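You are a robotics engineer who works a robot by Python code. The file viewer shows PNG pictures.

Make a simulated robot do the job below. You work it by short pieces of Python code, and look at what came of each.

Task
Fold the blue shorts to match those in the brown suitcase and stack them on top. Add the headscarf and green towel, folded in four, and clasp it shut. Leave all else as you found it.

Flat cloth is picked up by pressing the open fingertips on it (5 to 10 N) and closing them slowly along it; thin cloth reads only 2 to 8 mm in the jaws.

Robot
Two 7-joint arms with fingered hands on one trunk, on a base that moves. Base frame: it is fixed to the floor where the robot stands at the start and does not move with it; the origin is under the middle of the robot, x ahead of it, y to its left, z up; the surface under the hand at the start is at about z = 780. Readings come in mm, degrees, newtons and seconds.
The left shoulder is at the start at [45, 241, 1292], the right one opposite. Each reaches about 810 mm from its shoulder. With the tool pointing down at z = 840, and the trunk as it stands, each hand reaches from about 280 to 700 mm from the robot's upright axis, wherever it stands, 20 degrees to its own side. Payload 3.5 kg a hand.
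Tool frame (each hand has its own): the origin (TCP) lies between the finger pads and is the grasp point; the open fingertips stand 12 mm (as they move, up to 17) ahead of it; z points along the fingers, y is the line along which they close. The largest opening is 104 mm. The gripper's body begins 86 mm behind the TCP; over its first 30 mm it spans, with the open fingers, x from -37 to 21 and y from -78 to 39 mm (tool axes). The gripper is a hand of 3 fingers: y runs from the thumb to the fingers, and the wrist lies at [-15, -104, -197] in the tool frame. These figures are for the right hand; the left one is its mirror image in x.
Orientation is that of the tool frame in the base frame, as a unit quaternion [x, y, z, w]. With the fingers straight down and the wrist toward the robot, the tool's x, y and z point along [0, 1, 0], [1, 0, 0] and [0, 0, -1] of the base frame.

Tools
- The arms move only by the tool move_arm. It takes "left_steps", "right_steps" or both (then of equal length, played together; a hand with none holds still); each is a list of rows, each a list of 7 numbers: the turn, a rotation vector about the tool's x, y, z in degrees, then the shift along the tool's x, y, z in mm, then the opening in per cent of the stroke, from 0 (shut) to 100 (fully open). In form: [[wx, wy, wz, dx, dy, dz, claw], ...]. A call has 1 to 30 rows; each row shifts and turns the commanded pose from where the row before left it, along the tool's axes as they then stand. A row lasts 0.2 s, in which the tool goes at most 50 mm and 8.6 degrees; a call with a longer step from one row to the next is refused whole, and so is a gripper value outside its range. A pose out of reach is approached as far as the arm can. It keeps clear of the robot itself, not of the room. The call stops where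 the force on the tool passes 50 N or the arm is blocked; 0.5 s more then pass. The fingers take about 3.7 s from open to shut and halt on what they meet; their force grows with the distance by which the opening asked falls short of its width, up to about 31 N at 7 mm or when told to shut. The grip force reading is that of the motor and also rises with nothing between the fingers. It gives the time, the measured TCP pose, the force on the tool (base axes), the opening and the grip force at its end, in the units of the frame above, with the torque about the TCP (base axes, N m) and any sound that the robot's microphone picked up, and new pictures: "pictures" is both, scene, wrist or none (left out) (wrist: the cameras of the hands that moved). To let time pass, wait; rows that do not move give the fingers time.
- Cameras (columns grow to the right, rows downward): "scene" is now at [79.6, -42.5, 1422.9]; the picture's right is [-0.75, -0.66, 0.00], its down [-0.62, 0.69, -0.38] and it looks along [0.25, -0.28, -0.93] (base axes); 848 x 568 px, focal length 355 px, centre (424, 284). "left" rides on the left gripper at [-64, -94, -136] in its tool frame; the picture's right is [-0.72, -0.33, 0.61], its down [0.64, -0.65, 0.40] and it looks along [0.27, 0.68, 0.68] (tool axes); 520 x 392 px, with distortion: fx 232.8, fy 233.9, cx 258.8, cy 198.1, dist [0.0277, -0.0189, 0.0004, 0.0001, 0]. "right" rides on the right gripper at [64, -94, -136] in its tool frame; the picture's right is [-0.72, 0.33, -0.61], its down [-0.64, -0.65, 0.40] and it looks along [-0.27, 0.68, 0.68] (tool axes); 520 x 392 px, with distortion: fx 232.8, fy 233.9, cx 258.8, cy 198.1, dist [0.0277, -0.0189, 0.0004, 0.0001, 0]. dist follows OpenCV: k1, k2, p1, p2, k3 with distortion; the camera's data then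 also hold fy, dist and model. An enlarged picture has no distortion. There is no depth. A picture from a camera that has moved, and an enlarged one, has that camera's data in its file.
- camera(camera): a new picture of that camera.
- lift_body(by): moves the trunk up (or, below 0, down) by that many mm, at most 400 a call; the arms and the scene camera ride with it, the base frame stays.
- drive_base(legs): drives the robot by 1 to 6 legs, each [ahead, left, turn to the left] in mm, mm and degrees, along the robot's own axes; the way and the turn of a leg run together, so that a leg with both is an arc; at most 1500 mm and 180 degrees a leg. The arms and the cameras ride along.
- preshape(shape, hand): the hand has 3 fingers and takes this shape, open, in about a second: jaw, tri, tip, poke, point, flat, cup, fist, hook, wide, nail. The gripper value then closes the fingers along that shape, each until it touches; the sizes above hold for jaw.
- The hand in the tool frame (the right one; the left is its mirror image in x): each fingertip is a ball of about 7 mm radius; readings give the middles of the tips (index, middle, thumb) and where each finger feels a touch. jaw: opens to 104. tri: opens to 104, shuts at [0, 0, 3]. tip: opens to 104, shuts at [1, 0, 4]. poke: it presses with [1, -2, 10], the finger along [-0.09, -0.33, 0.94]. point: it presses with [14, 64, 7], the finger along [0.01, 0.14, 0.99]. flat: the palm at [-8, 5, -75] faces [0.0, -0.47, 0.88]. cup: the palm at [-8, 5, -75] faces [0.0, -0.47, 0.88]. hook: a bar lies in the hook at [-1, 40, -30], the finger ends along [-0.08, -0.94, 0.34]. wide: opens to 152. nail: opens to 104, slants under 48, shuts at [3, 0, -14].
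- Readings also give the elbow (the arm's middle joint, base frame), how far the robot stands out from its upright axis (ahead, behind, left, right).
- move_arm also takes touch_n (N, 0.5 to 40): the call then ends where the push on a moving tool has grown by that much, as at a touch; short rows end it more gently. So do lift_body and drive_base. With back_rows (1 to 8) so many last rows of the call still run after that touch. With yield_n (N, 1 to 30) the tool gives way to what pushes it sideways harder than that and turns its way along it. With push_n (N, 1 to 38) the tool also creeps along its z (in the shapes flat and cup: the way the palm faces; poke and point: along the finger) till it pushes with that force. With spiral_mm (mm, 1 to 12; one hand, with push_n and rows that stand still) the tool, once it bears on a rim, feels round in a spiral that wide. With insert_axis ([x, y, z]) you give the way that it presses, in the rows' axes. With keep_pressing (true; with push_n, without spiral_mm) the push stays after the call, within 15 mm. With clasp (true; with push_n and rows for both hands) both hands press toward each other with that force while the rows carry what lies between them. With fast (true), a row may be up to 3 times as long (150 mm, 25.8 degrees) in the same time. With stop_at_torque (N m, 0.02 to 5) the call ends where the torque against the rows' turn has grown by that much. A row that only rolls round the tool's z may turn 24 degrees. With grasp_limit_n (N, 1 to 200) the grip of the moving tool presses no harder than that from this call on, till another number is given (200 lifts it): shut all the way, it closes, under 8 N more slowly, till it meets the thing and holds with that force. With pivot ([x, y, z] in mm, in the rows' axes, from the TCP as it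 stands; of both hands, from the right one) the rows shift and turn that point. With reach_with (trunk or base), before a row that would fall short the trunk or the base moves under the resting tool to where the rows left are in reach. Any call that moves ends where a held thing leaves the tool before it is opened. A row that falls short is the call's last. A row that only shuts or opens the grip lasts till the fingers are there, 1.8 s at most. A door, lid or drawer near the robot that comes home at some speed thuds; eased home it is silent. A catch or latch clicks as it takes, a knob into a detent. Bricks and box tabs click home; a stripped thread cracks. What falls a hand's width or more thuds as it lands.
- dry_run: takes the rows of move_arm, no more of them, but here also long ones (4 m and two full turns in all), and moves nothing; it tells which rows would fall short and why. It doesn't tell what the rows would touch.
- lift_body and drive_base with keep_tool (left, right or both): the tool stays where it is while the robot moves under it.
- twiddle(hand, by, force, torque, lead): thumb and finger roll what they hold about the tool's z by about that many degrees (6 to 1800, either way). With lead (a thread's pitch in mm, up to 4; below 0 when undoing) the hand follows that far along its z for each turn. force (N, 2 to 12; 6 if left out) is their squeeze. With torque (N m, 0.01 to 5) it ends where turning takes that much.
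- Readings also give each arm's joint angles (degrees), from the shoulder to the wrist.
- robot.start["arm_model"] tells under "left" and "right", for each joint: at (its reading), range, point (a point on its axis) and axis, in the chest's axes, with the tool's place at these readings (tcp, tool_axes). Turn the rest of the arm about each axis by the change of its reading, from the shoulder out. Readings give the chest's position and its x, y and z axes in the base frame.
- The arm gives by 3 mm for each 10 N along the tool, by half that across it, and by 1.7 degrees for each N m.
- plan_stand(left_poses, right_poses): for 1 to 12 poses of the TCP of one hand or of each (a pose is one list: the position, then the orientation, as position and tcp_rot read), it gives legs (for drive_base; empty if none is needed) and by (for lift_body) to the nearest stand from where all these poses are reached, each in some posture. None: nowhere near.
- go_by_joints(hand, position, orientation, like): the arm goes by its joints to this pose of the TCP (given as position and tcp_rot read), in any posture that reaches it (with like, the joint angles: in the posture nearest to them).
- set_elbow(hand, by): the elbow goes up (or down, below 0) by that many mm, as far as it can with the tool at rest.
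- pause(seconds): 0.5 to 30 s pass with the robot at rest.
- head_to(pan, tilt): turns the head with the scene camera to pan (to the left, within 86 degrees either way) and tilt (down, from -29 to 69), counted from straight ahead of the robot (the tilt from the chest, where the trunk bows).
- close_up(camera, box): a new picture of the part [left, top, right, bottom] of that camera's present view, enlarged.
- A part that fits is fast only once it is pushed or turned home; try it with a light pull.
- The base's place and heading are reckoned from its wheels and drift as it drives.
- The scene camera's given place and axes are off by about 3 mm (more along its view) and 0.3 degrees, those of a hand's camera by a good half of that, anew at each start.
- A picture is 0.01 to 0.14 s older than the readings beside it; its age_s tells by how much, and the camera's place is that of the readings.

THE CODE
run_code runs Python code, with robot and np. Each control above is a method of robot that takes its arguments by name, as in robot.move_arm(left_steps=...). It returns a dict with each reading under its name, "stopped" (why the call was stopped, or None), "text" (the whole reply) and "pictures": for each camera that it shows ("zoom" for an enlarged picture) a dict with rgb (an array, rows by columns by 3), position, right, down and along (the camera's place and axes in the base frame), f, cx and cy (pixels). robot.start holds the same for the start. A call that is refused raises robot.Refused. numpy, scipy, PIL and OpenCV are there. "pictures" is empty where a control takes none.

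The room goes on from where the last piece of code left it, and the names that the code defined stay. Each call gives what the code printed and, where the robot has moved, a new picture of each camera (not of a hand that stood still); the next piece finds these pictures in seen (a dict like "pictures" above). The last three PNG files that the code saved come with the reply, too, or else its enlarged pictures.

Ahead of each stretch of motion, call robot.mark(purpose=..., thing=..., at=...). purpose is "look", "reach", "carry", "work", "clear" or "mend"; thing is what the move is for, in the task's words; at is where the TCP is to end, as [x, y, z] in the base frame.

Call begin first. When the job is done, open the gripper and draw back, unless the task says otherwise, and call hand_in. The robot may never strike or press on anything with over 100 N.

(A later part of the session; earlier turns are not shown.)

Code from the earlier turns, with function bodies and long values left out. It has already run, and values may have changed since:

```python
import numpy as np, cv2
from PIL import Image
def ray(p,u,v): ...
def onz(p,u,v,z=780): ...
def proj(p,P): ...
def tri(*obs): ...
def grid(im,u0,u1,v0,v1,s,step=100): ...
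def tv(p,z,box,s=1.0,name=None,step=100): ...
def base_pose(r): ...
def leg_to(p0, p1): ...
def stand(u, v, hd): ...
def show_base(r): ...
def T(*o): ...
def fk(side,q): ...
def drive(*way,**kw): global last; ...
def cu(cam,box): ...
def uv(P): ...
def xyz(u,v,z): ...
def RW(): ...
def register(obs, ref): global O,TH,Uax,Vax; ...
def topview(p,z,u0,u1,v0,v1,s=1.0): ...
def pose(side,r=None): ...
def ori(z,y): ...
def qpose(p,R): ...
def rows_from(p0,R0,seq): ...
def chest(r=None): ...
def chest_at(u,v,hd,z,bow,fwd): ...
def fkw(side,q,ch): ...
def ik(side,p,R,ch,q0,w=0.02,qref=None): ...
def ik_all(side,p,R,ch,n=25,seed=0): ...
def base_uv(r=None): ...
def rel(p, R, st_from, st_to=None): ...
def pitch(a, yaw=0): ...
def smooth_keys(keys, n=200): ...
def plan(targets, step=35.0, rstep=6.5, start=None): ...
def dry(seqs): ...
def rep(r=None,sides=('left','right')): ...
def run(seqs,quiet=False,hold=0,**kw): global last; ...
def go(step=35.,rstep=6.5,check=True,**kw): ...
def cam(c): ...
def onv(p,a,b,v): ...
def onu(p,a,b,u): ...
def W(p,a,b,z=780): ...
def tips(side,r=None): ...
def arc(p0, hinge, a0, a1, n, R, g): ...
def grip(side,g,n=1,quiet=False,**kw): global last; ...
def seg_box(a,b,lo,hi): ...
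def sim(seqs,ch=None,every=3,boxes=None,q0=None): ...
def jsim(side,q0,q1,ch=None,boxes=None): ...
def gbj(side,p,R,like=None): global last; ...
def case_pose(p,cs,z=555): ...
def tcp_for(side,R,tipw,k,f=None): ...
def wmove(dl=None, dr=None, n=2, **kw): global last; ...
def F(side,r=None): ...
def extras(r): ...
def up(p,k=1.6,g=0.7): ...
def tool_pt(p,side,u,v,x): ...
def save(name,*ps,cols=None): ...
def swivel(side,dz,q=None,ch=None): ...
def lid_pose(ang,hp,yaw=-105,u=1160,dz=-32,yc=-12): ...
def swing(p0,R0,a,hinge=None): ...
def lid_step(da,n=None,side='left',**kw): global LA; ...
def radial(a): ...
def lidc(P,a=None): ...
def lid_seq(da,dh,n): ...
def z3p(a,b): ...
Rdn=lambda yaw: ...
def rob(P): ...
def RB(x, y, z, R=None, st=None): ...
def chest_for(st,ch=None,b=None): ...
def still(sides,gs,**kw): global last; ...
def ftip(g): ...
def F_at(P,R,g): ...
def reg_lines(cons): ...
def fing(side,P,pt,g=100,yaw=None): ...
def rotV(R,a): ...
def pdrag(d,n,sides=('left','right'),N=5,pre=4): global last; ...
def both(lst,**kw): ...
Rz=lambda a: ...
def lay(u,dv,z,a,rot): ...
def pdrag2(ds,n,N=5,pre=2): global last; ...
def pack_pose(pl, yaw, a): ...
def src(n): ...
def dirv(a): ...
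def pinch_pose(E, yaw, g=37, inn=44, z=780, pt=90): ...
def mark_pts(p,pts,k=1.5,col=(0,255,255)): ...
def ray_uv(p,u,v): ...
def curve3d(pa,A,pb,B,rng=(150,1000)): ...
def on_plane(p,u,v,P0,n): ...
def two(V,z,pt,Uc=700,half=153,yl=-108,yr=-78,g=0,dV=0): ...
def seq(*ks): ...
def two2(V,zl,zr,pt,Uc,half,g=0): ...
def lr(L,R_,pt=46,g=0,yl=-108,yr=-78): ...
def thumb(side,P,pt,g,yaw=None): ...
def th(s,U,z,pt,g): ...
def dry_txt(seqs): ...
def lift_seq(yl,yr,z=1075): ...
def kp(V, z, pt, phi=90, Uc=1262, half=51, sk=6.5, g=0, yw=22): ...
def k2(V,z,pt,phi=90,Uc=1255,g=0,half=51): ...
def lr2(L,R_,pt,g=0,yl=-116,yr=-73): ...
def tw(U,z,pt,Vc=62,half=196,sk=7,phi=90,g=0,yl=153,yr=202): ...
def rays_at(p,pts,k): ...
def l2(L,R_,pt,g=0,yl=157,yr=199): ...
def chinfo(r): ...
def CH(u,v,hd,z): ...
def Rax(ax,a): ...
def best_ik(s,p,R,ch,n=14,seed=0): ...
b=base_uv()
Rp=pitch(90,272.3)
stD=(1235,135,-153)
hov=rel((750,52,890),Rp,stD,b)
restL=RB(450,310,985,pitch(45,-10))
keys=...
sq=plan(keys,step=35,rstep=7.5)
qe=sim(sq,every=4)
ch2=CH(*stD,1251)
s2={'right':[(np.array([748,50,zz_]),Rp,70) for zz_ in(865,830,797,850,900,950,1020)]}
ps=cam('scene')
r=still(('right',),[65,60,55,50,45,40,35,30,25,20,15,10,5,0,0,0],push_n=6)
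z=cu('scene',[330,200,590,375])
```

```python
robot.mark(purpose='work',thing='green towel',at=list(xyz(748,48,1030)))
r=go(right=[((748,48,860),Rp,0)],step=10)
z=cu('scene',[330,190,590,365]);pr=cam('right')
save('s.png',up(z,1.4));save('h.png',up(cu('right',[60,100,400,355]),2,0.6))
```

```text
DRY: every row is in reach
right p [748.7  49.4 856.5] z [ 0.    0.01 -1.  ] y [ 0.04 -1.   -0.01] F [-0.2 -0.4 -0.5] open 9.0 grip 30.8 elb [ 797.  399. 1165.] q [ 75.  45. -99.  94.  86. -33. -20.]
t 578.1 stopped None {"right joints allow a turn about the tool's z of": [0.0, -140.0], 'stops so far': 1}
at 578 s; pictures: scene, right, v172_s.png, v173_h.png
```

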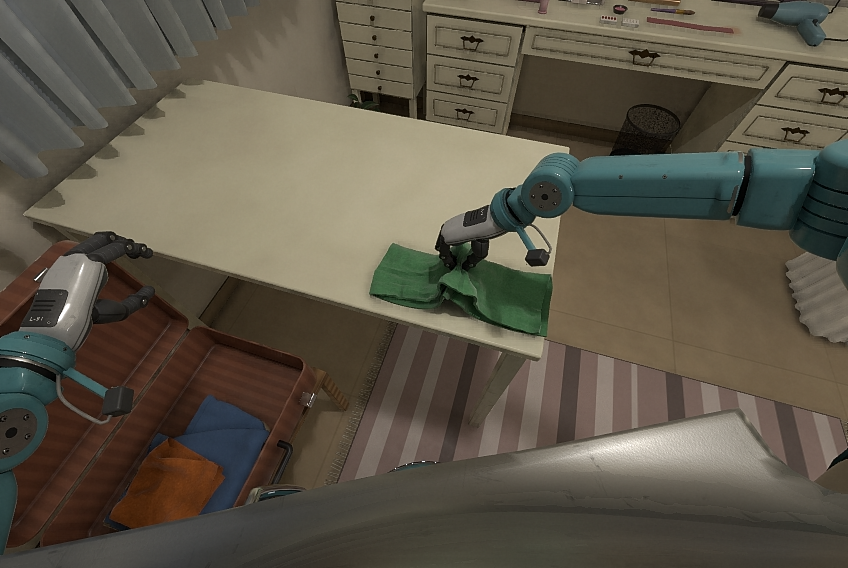

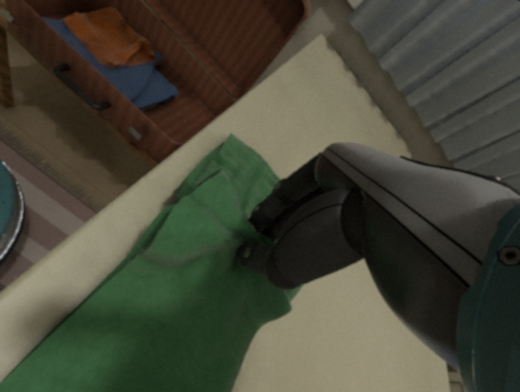

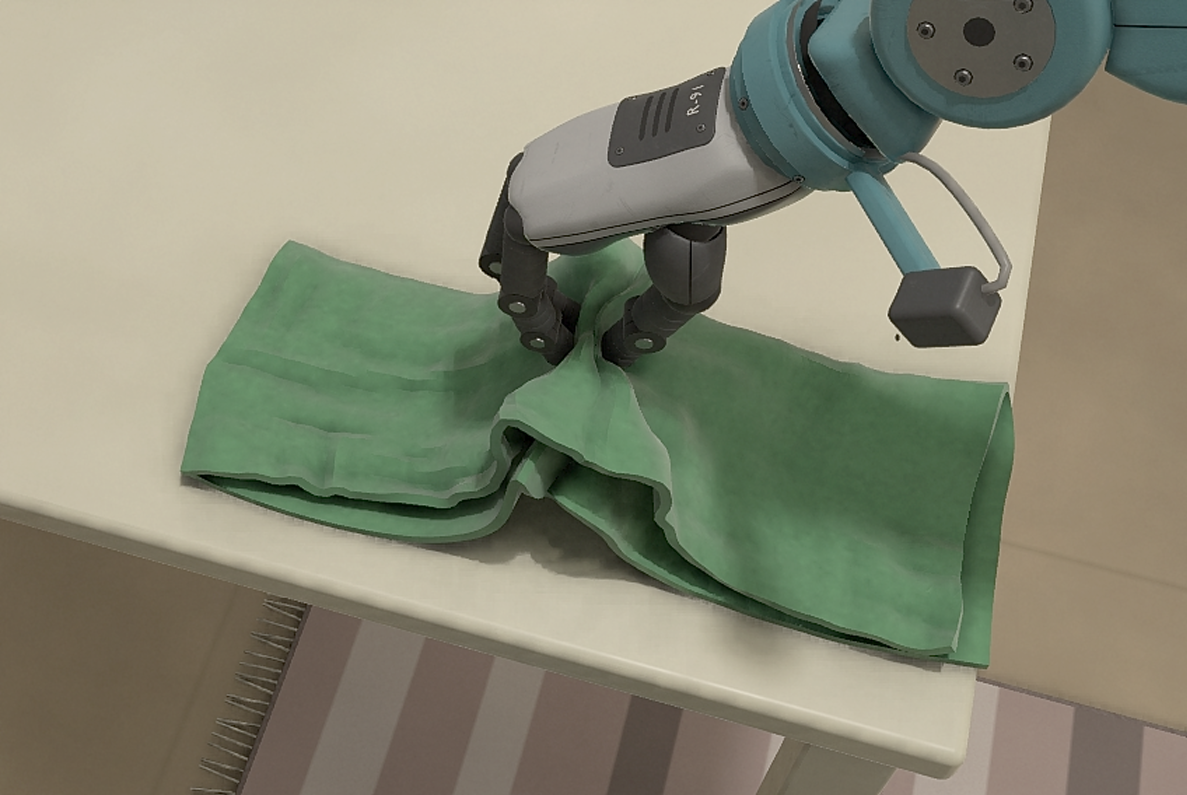

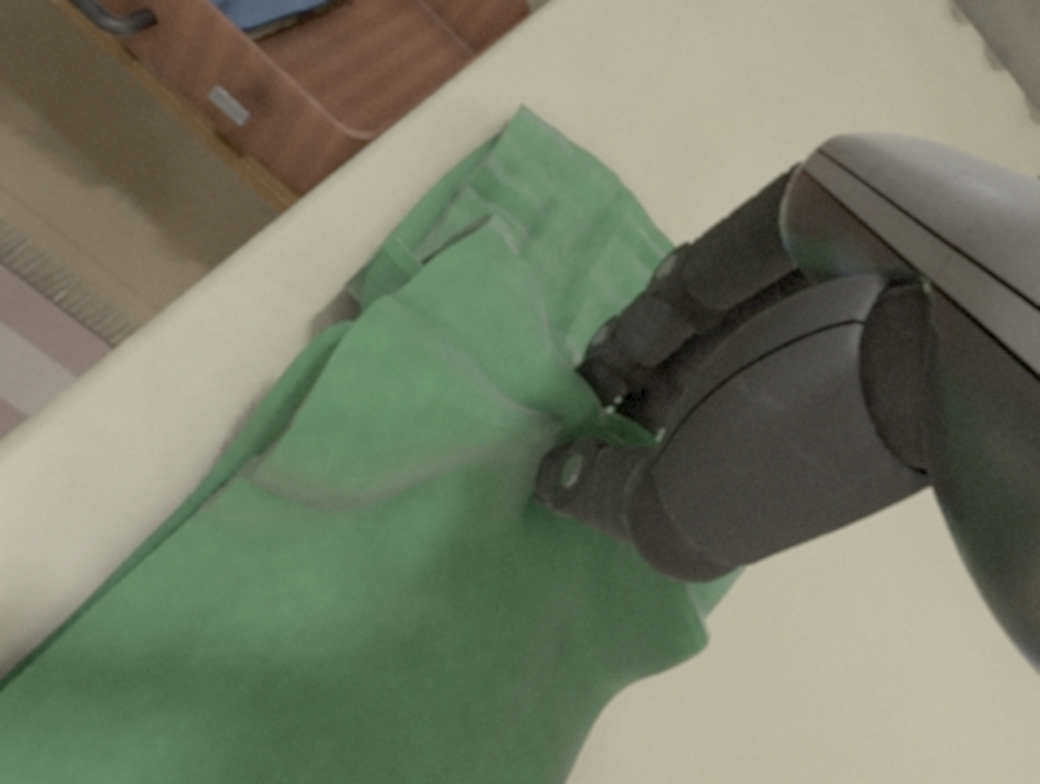

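```python
tv(z,788,(620,880,-200,290),2.6,'tv.png',step=50)
```

```text
at 578 s; pictures: tv.png
```

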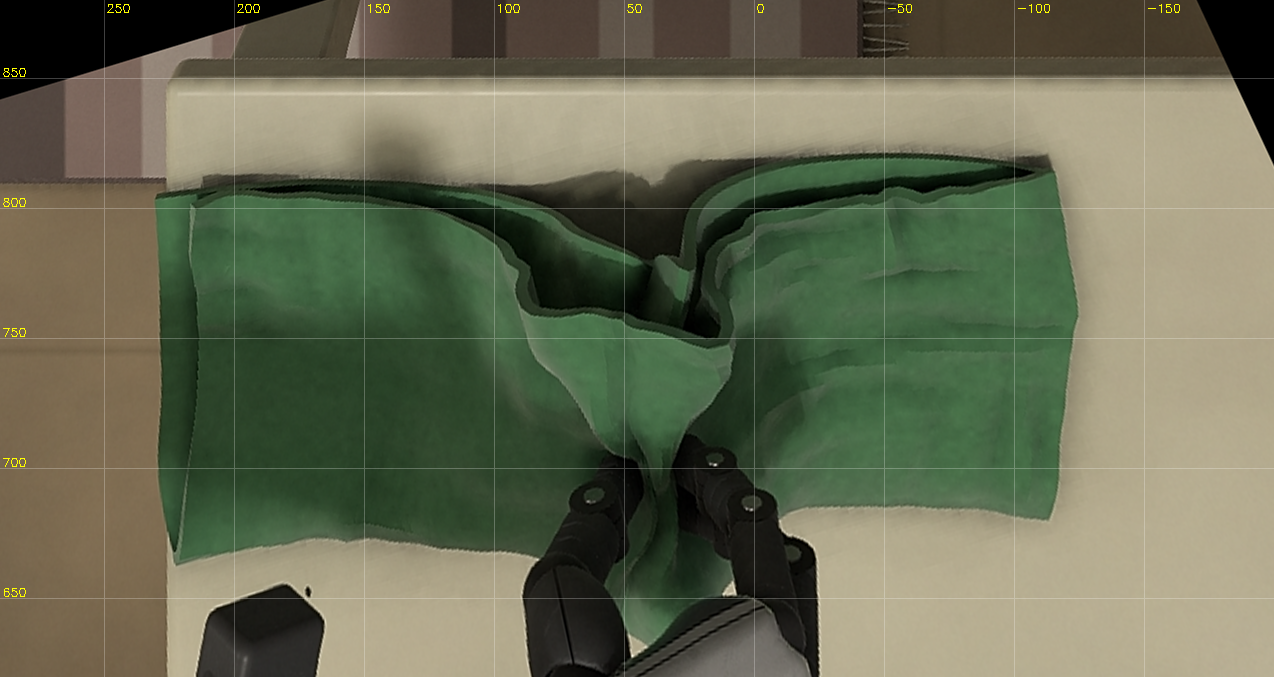

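```python
r=go(right=[((748,48,1005),Rp,0)],step=18)
z=cu('scene',[350,130,610,345]);pr=cam('right');pl=cam('left')
save('s.png',up(z,1.4));save('h.png',up(pr,2,0.6))
```

```text
DRY: every row is in reach
right p [ 748.    48.1 1004.9] z [-0.  0. -1.] y [ 0.04 -1.   -0.  ] F [-0.4 -0.1 -1. ] open 9.0 grip 31.0 elb [ 792.  422. 1235.] q [ 92.  51. -95. 106.  94. -48. -13.]
t 580.4 stopped None {"right joints allow a turn about the tool's z of": [170.0, -160.0], 'stops so far': 1}
at 581 s; pictures: scene, right, v174_s.png, v175_h.png
```

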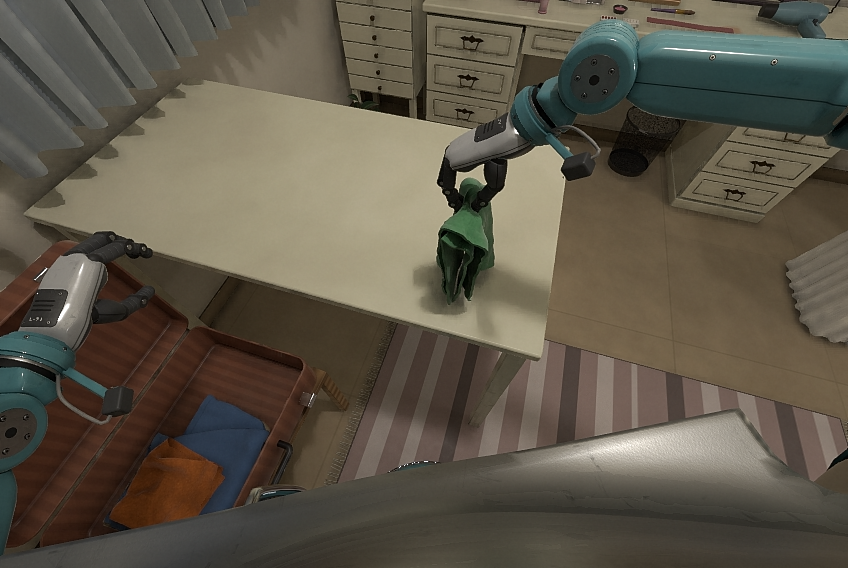

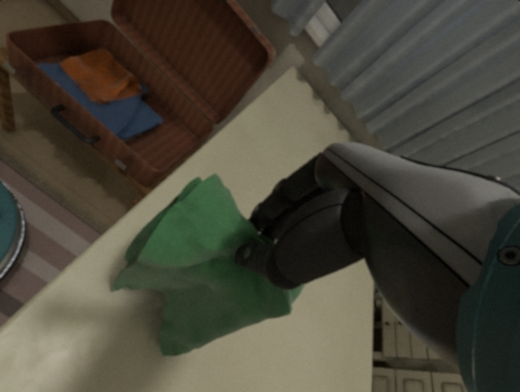

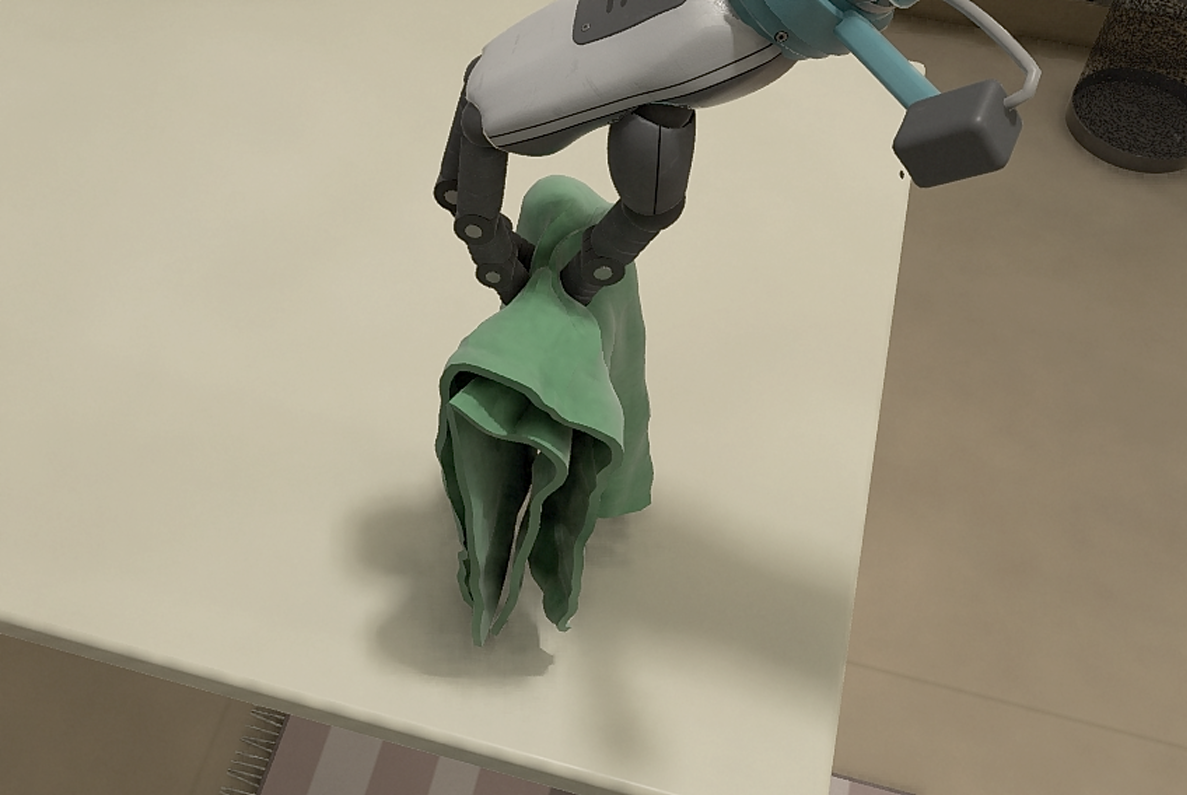

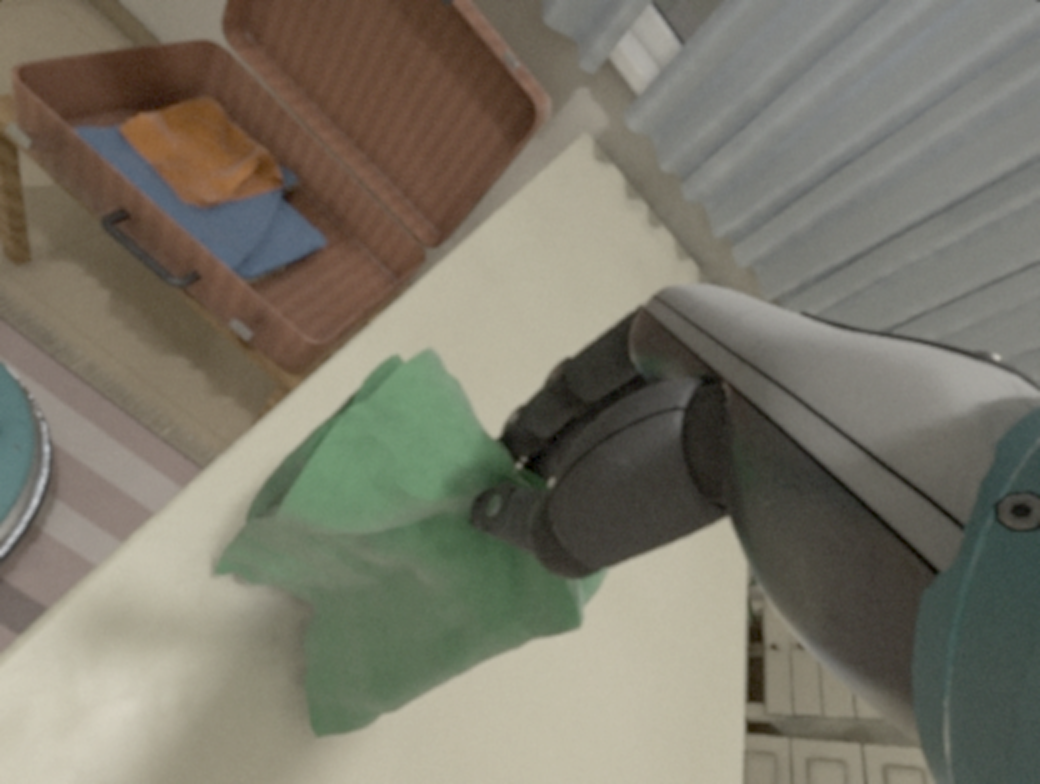

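```python
z=cu('scene',[405,200,525,310]);zr=cu('right',[80,150,330,375])
Image.fromarray(up(z,1.5,0.5)).save('a.png');Image.fromarray(up(zr,2.2,0.5)).save('b.png');print(uv(z['position']),uv(zr['position']))
```

```text
[1121.9   92.  1391.4] [ 806.5  144.8 1141.3]
at 584 s; pictures: a.png, b.png
```

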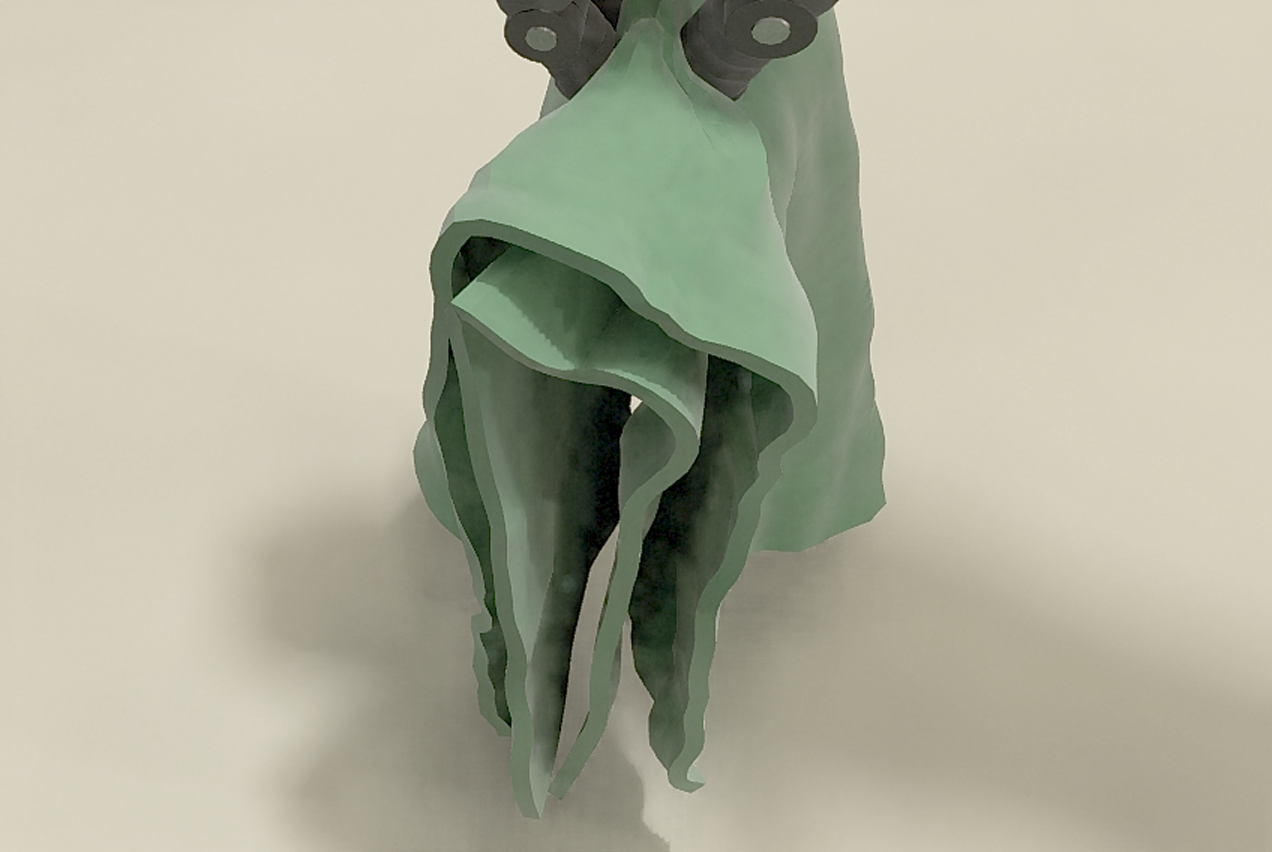

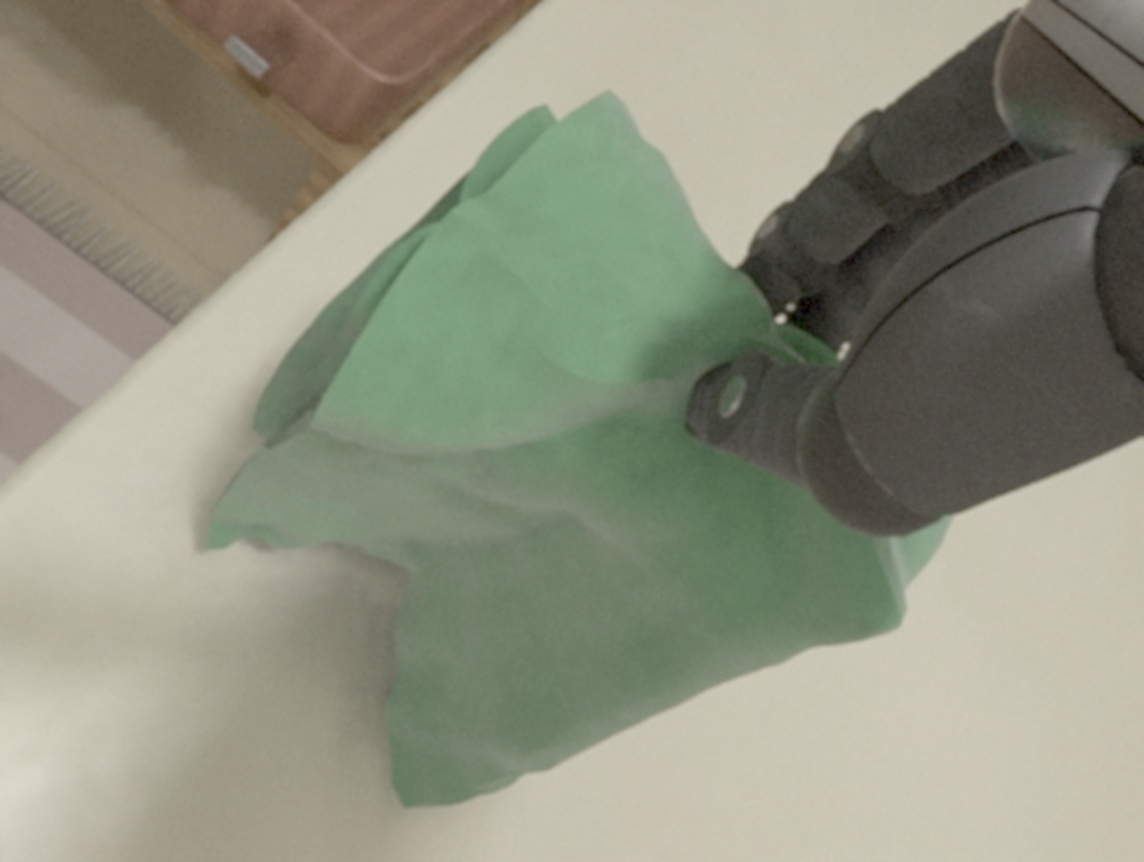

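```python
stC=(1340,62,180)
pre=(np.array([700,60,1012.]),pitch(80,184),0)
sq=plan({'right':[pre]},step=20,rstep=5)
print(len(sq['right']));qe=sim(sq,every=5);dry(sq)
chC=CH(*stC,1251)
lay=[pre,((705,60,992),pitch(76,182),0),((745,60,965),pitch(68,180),0),((795,60,905),pitch(56,180),0),((830,60,845),pitch(46,180),0),((848,60,806),pitch(38,180),0)]
sim({'right':[(np.array(p,float),R,g) for p,R,g in lay]},ch=chC,every=1,q0=qe)
```

```text
18
right 0 q [ 93.  52. -95. 108.  88. -46.  -5.] err 0.0 elbow [ 793.  427. 1236.] clear 378
right 5 q [ 90.  53. -94. 118.  59. -51.  38.] err 0.0 elbow [ 797.  436. 1229.] clear 377
right 10 q [ 87.  50. -91. 122.  40. -69.  70.] err 0.0 elbow [ 792.  418. 1217.] clear 374
right 15 q [ 85.  42. -90. 121.  34. -91.  92.] err 0.0 elbow [ 784.  378. 1205.] clear 372
right 17 q [ 84.  38. -90. 118.  33. -98. 100.] err 0.0 elbow [ 782.  359. 1201.] clear 371
right min clear 371 max err 0.0 min margin 17 q end [ 84.  38. -90. 118.  33. -98. 100.] elbow [ 782.  359. 1201.]
DRY: every row is in reach
right 0 q [ 87.   8. -89.  71.  39. -65.  69.] err 0.0 elbow [ 990.  318. 1205.] clear 371
right 1 q [ 84.   9. -91.  74.  30. -66.  77.] err 0.0 elbow [ 993.  321. 1190.] clear 343
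right 2 q [ 79.  12. -95.  87.  14. -75.  91.] err 0.0 elbow [1002.  337. 1160.] clear 301
right 3 q [  69.   12. -105.   92.  -11.  -83.  106.] err 0.0 elbow [1024.  336. 1107.] clear 233
right 4 q [  59.    7. -114.   83.  -28.  -88.  118.] err 0.0 elbow [1052.  314. 1060.] clear 192
right 5 q [  51.    2. -120.   68.  -37.  -91.  127.] err 0.0 elbow [1082.  286. 1029.] clear 181
right min clear 181 max err 0.0 min margin 24 q end [  51.    2. -120.   68.  -37.  -91.  127.] elbow [1082.  286. 1029.]
at 584 s; pictures: scene
```

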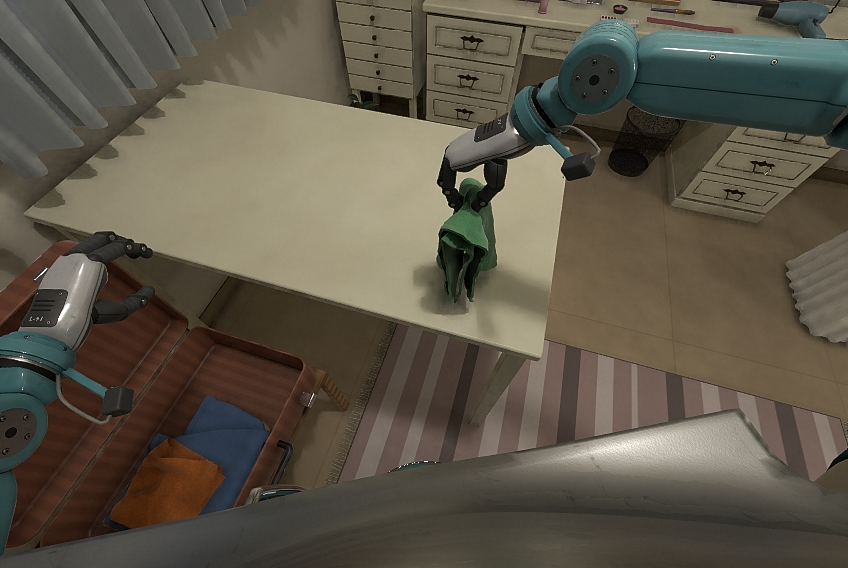

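```python
robot.mark(purpose='work',thing='green towel',at=list(xyz(848,60,806)))
sq=plan({'right':[((738,50,1020),pitch(88,255),0),((700,60,1022),pitch(80,184),0)]},step=20,rstep=5)
if dry(sq):
    r=run(sq)
    r=drive(stC,keep_tool='right');rep(r)
    ps=cam('scene')
    tv(ps,780,(200,1000,-400,400),1.2,'tv.png',step=100)
```

```text
DRY: every row is in reach
right p [ 699.6   59.6 1021.4] z [-0.17 -0.02 -0.98] y [-0.98 -0.07  0.18] F [ 0.   0.  -0.5] open 5.8 grip 31.3 elb [ 780.  359. 1213.] q [ 87.  38. -91. 118.  35. -98. 101.]
t 587.5 stopped None {"right joints allow a turn about the tool's z of": [80.0, -250.0], 'stops so far': 1}
base uv [1341.8   62.4] hd 180.5 stopped None
left p [ 893.3 -251.1  984.5] z [-0.7   0.12 -0.71] y [-0.7   0.11  0.7 ] F [ 1.1 -1.9  0.4] open 35.4 grip 0.0 elb [1376. -323.  998.] q [-19.  28.  14. 129.  36. -24.  -3.]
right p [ 703.    58.  1021.5] z [-0.17 -0.01 -0.98] y [-0.98 -0.07  0.17] F [ 0.4  0.4 -1. ] open 5.5 grip 30.6 elb [ 986.  320. 1218.] q [ 90.   9. -91.  72.  41. -66.  71.]
t 591.8 stopped None {'stops so far': 1}
at 592 s; pictures: scene, right, left, tv.png
```

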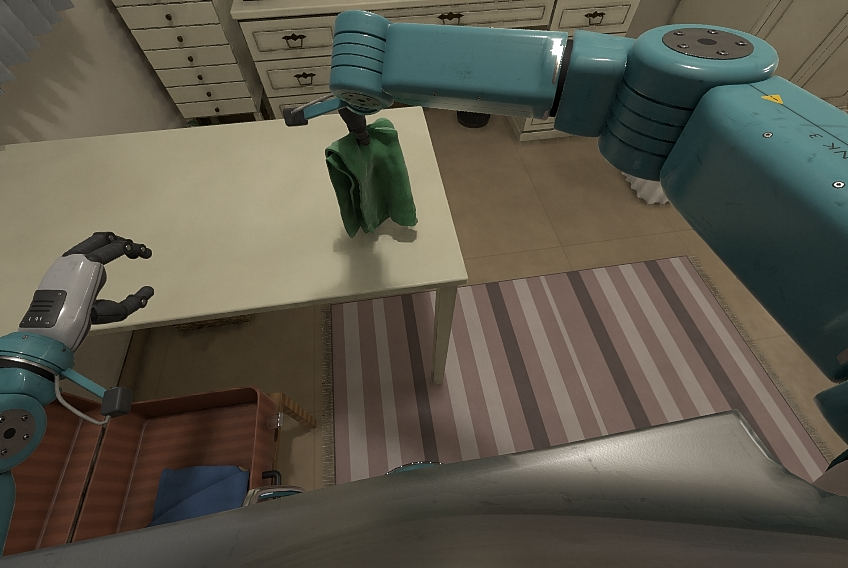

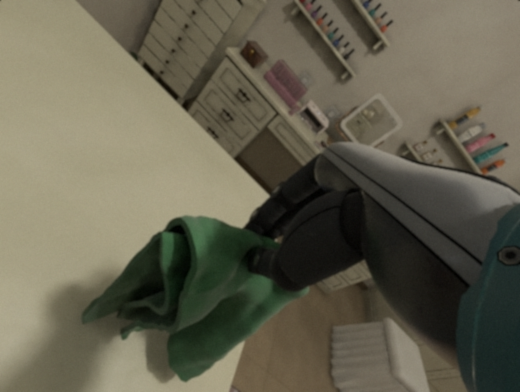

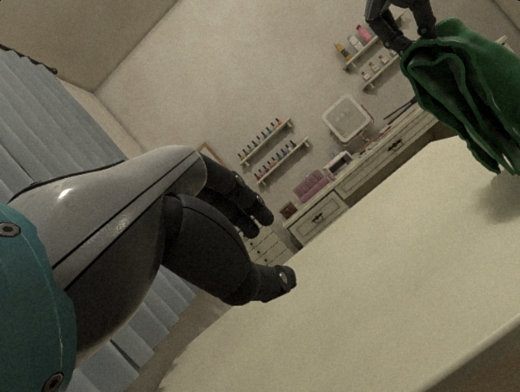

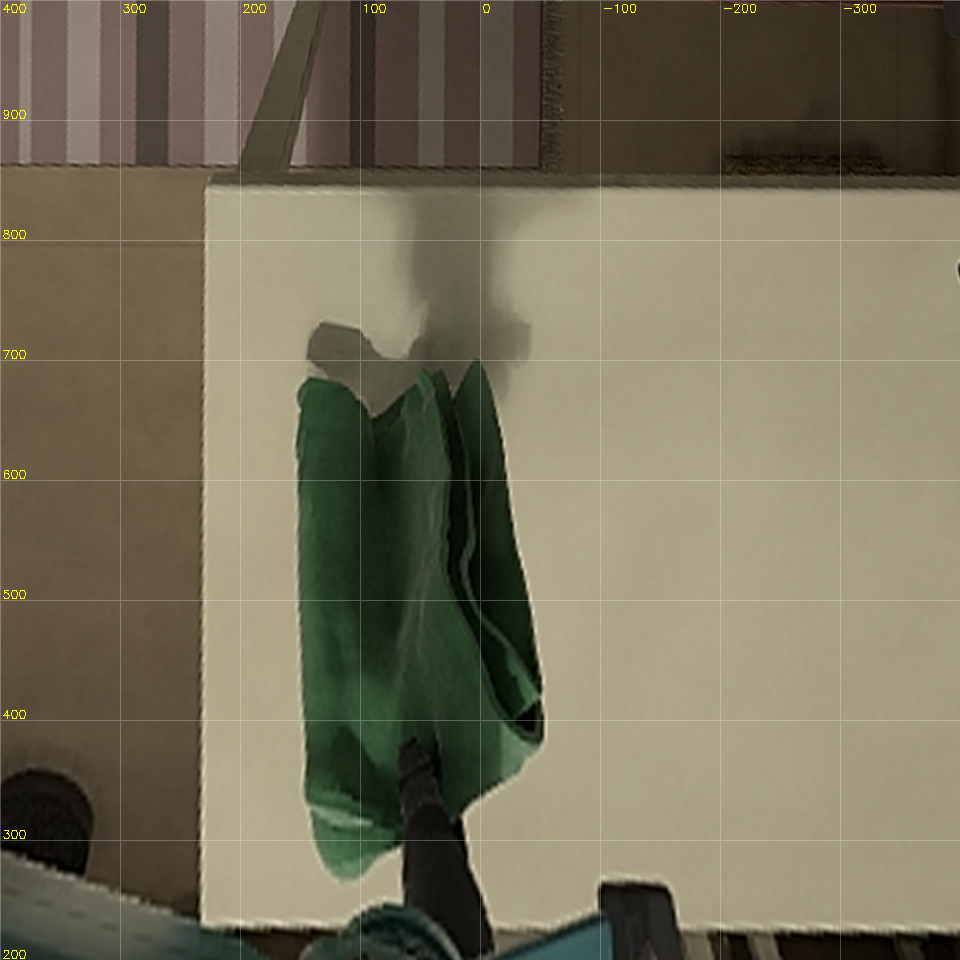

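```python
z=cu('scene',[290,105,470,255]);zl=cu('left',[370,0,520,200]);zr=cu('right',[60,190,330,392])
Image.fromarray(up(z,1.3,0.5)).save('a.png');save('b.png',up(zl,1.6,0.45),up(zr,1.6,0.45))
```

```text
at 593 s; pictures: a.png, v176_b.png
```

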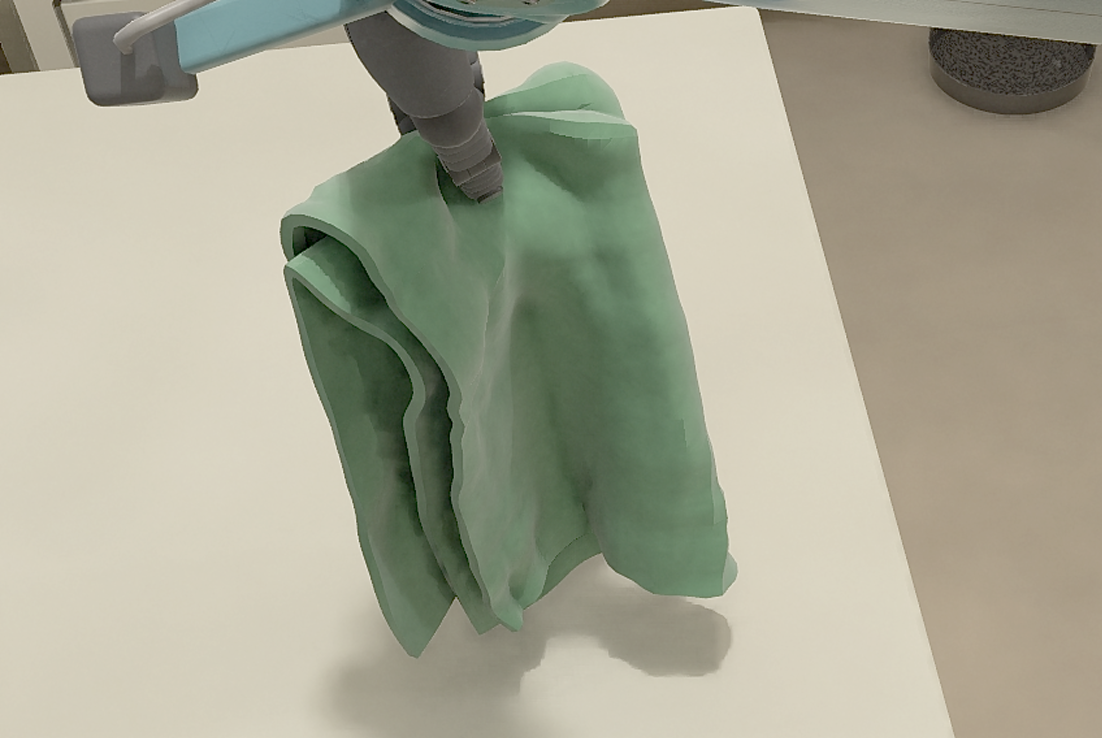

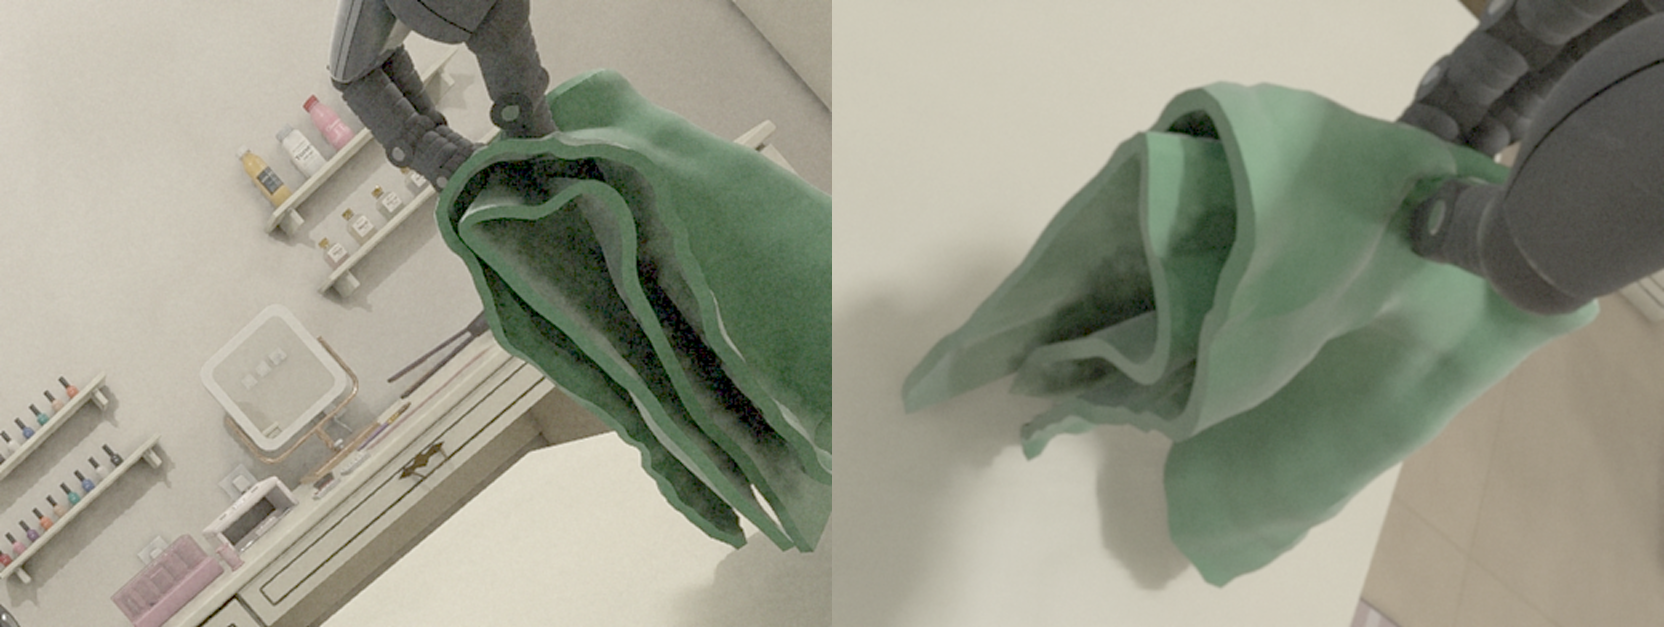

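```python
print('far inner hem',T((z,415/1.3,655/1.3),(zr,(908-832)/1.6,412/1.6)))
print('near inner hem',T((z,480/1.3,632/1.3),(zr,(1012-832)/1.6,392/1.6)))
print('near outer hem',T((z,515/1.3,630/1.3),(zr,(1030-832)/1.6,458/1.6)))
print('near fold',T((z,722/1.3,595/1.3),(zr,(1220-832)/1.6,586/1.6)))
print('ridge hem',T((z,290/1.3,212/1.3),(zr,(1205-832)/1.6,88/1.6),(zl,440/1.6,200/1.6)))
print('ridge fold',T((z,560/1.3,63/1.3),(zl,600/1.6,70/1.6)))
print('ridge fold2',T((z,636/1.3,128/1.3),(zr,(1597-832)/1.6,312/1.6)))
```

```text
far inner hem (array([748.1,  11.3, 837.5]), [2.4, 2.4])
near inner hem (array([720.6,  36.1, 814.7]), [1.8, 1.8])
near outer hem (array([740.2,  52.2, 836.2]), [2.2, 2.2])
near fold (array([740.3, 136.7, 840.4]), [0.2, 0.2])
ridge hem (array([ 729.2,    6.3, 1029.1]), [4.6, 1.8, 3.0])
ridge fold (array([ 692.5,  104.9, 1035.1]), [16.6, 16.6])
ridge fold2 (array([ 701.5,  117.6, 1029.4]), [2.1, 2.1])
at 593 s; pictures: none, as the robot has not moved
```

```python
sq=plan({'right':[((650,58,1018),pitch(70,182),0),((622,58,1005),pitch(64,182),0),((630,58,985),pitch(64,182),0)]},step=14,rstep=4)
qe=sim(sq,every=3)
if dry(sq):
    r=run(sq,hold=1)
    z=cu('scene',[280,100,470,260]);zl=cu('left',[330,20,520,230]);zr=cu('right',[40,170,330,392])
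    Image.fromarray(up(z,1.3,0.5)).save('a.png');save('b.png',up(zl,1.6,0.45),up(zr,1.6,0.45))
```

```text
right 0 q [ 89.   8. -92.  70.  39. -64.  72.] err 0.0 elbow [ 986.  316. 1215.] clear 375
right 3 q [ 88.   4. -93.  61.  30. -57.  76.] err 0.0 elbow [ 987.  296. 1206.] clear 358
right 6 q [ 84.   1. -96.  53.  20. -50.  82.] err 0.0 elbow [ 991.  280. 1187.] clear 324
right 7 q [ 83.   1. -96.  53.  18. -50.  84.] err 0.0 elbow [ 993.  281. 1180.] clear 312
right min clear 312 max err 0.0 min margin 24 q end [ 83.   1. -96.  53.  18. -50.  84.] elbow [ 993.  281. 1180.]
DRY: every row is in reach
right p [630.2  57.6 985. ] z [-0.44 -0.02 -0.9 ] y [-0.9  -0.03  0.44] F [-0.4  0.  -0.9] open 4.9 grip 31.2 elb [ 993.  281. 1181.] q [ 83.   1. -96.  53.  18. -50.  84.]
t 594.9 stopped None {"right joints allow a turn about the tool's z of": [40.0, -40.0], 'stops so far': 1}
at 596 s; pictures: scene, right, a.png, v177_b.png
```

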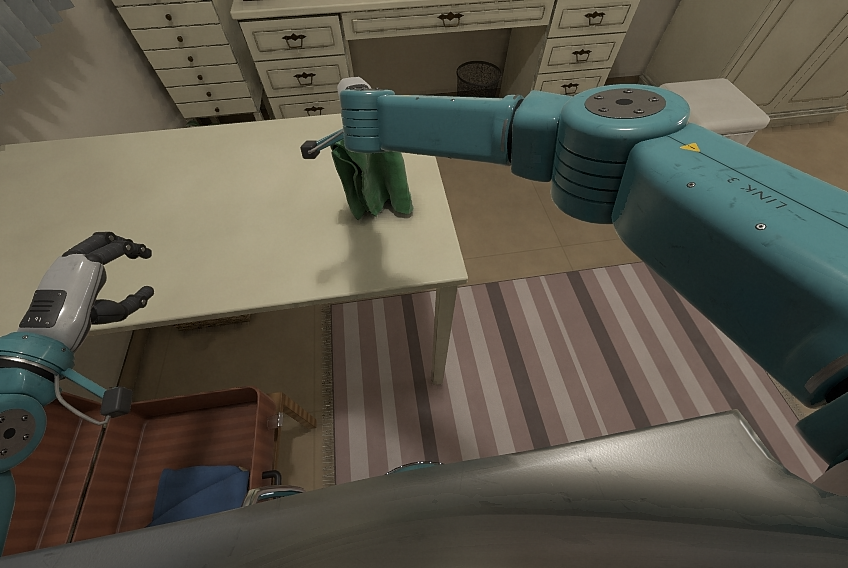

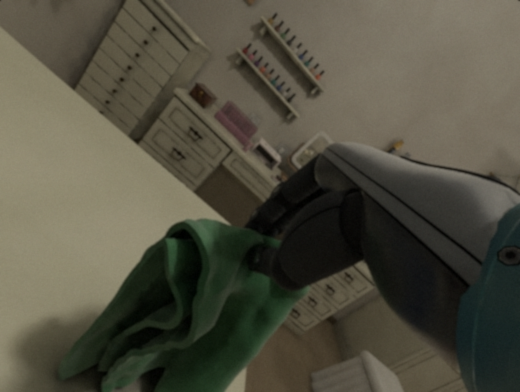

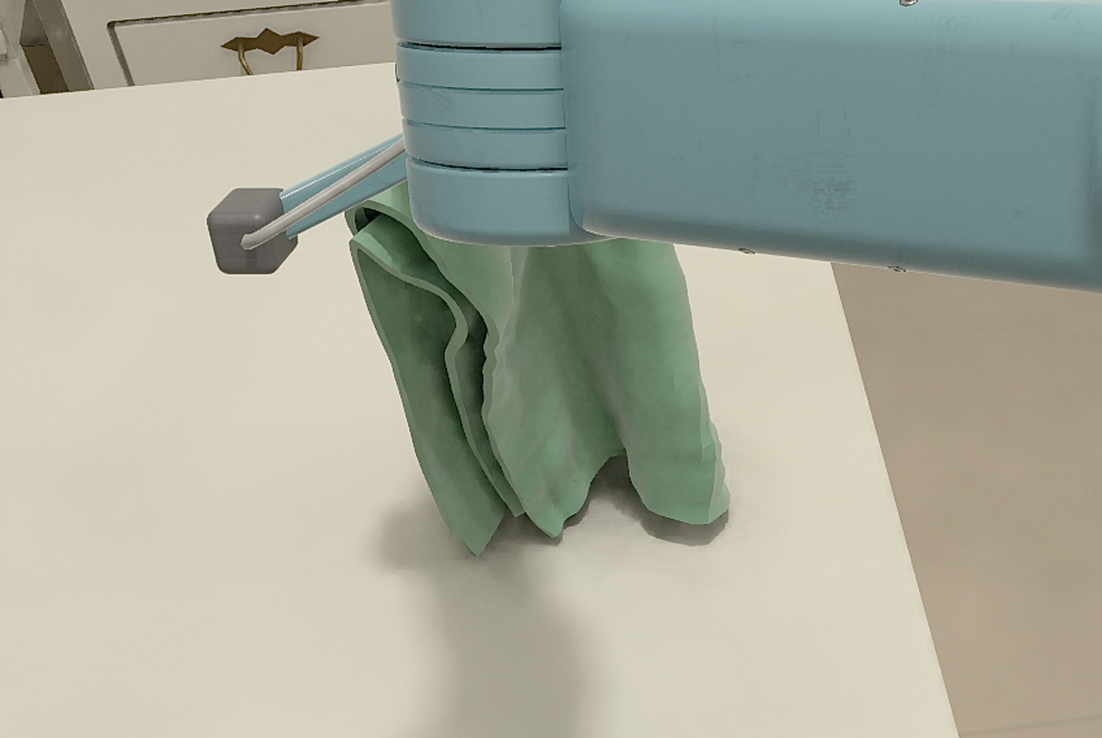

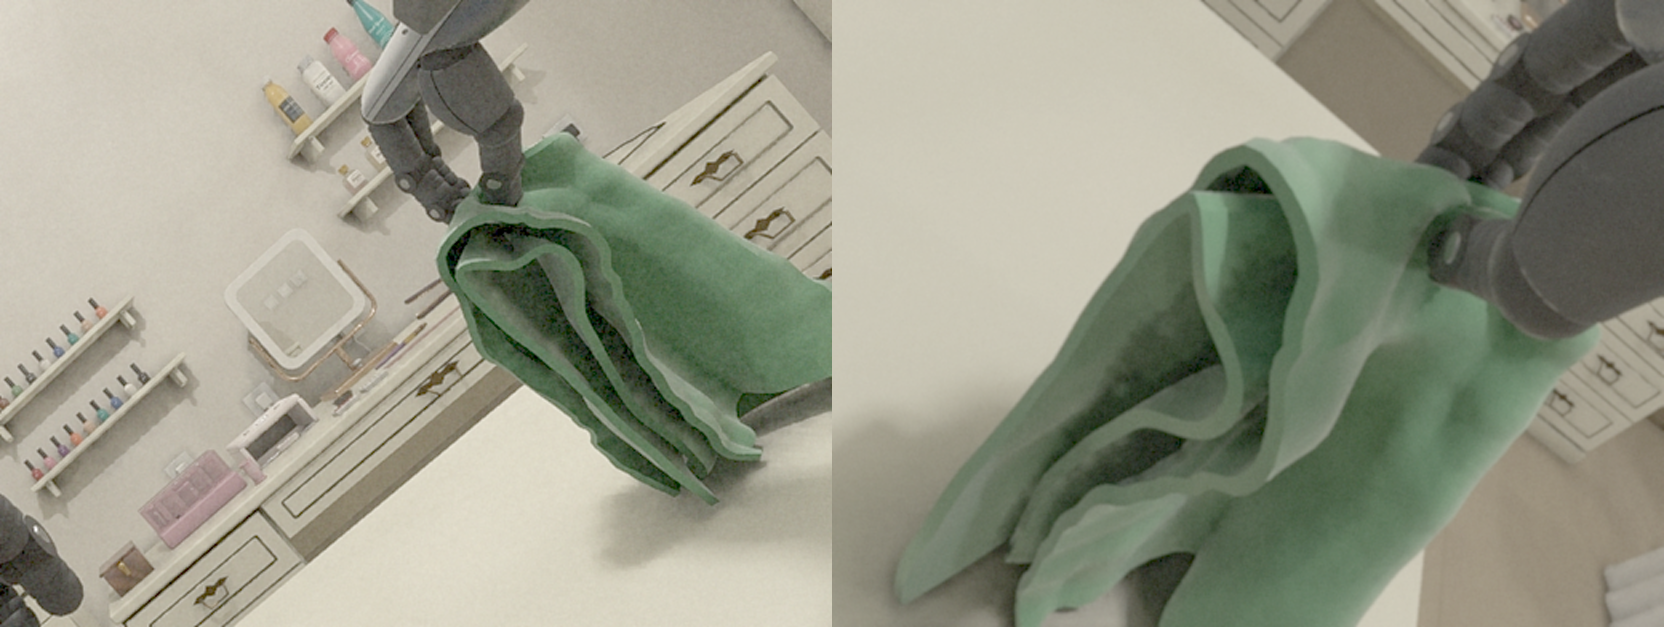

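```python
robot.mark(purpose='mend',thing='green towel',at=list(xyz(770,85,1025)))
sq=plan({'right':[((640,60,1012),pitch(66,182),0),((700,72,1025),pitch(70,183),0),((770,85,1025),pitch(72,185),0)]},step=18,rstep=4)
qe=sim(sq,every=0)
if dry(sq):
    r=run(sq,hold=3)
    ps=cam('scene');pl=cam('left');pr=cam('right')
    z=cu('scene',[290,100,500,280]);zl=cu('left',[330,0,520,210]);zr=cu('right',[40,170,330,392])
    Image.fromarray(up(z,1.3,0.5)).save('a.png');save('b.png',up(zl,1.6,0.45),up(zr,1.6,0.45))
```

```text
right min clear 329 max err 0.0 min margin 26 q end [ 89.  21. -95. 101.  27. -76.  87.] elbow [ 997.  384. 1212.]
DRY: every row is in reach
right p [ 770.1   85.4 1025.1] z [-0.31 -0.03 -0.95] y [-0.95 -0.08  0.31] F [-0.4  0.9 -0.5] open 4.9 grip 31.2 elb [ 997.  384. 1209.] q [ 88.  21. -94. 102.  26. -76.  86.]
t 598.8 stopped None {'left_mean force': [0.2, -1.91, 0.44], 'right_mean force': [0.41, 0.97, -0.71], "right joints allow a turn about the tool's z of": [120.0, -60.0], 'stops so far': 1}
at 600 s; pictures: scene, right, a.png, v178_b.png
```

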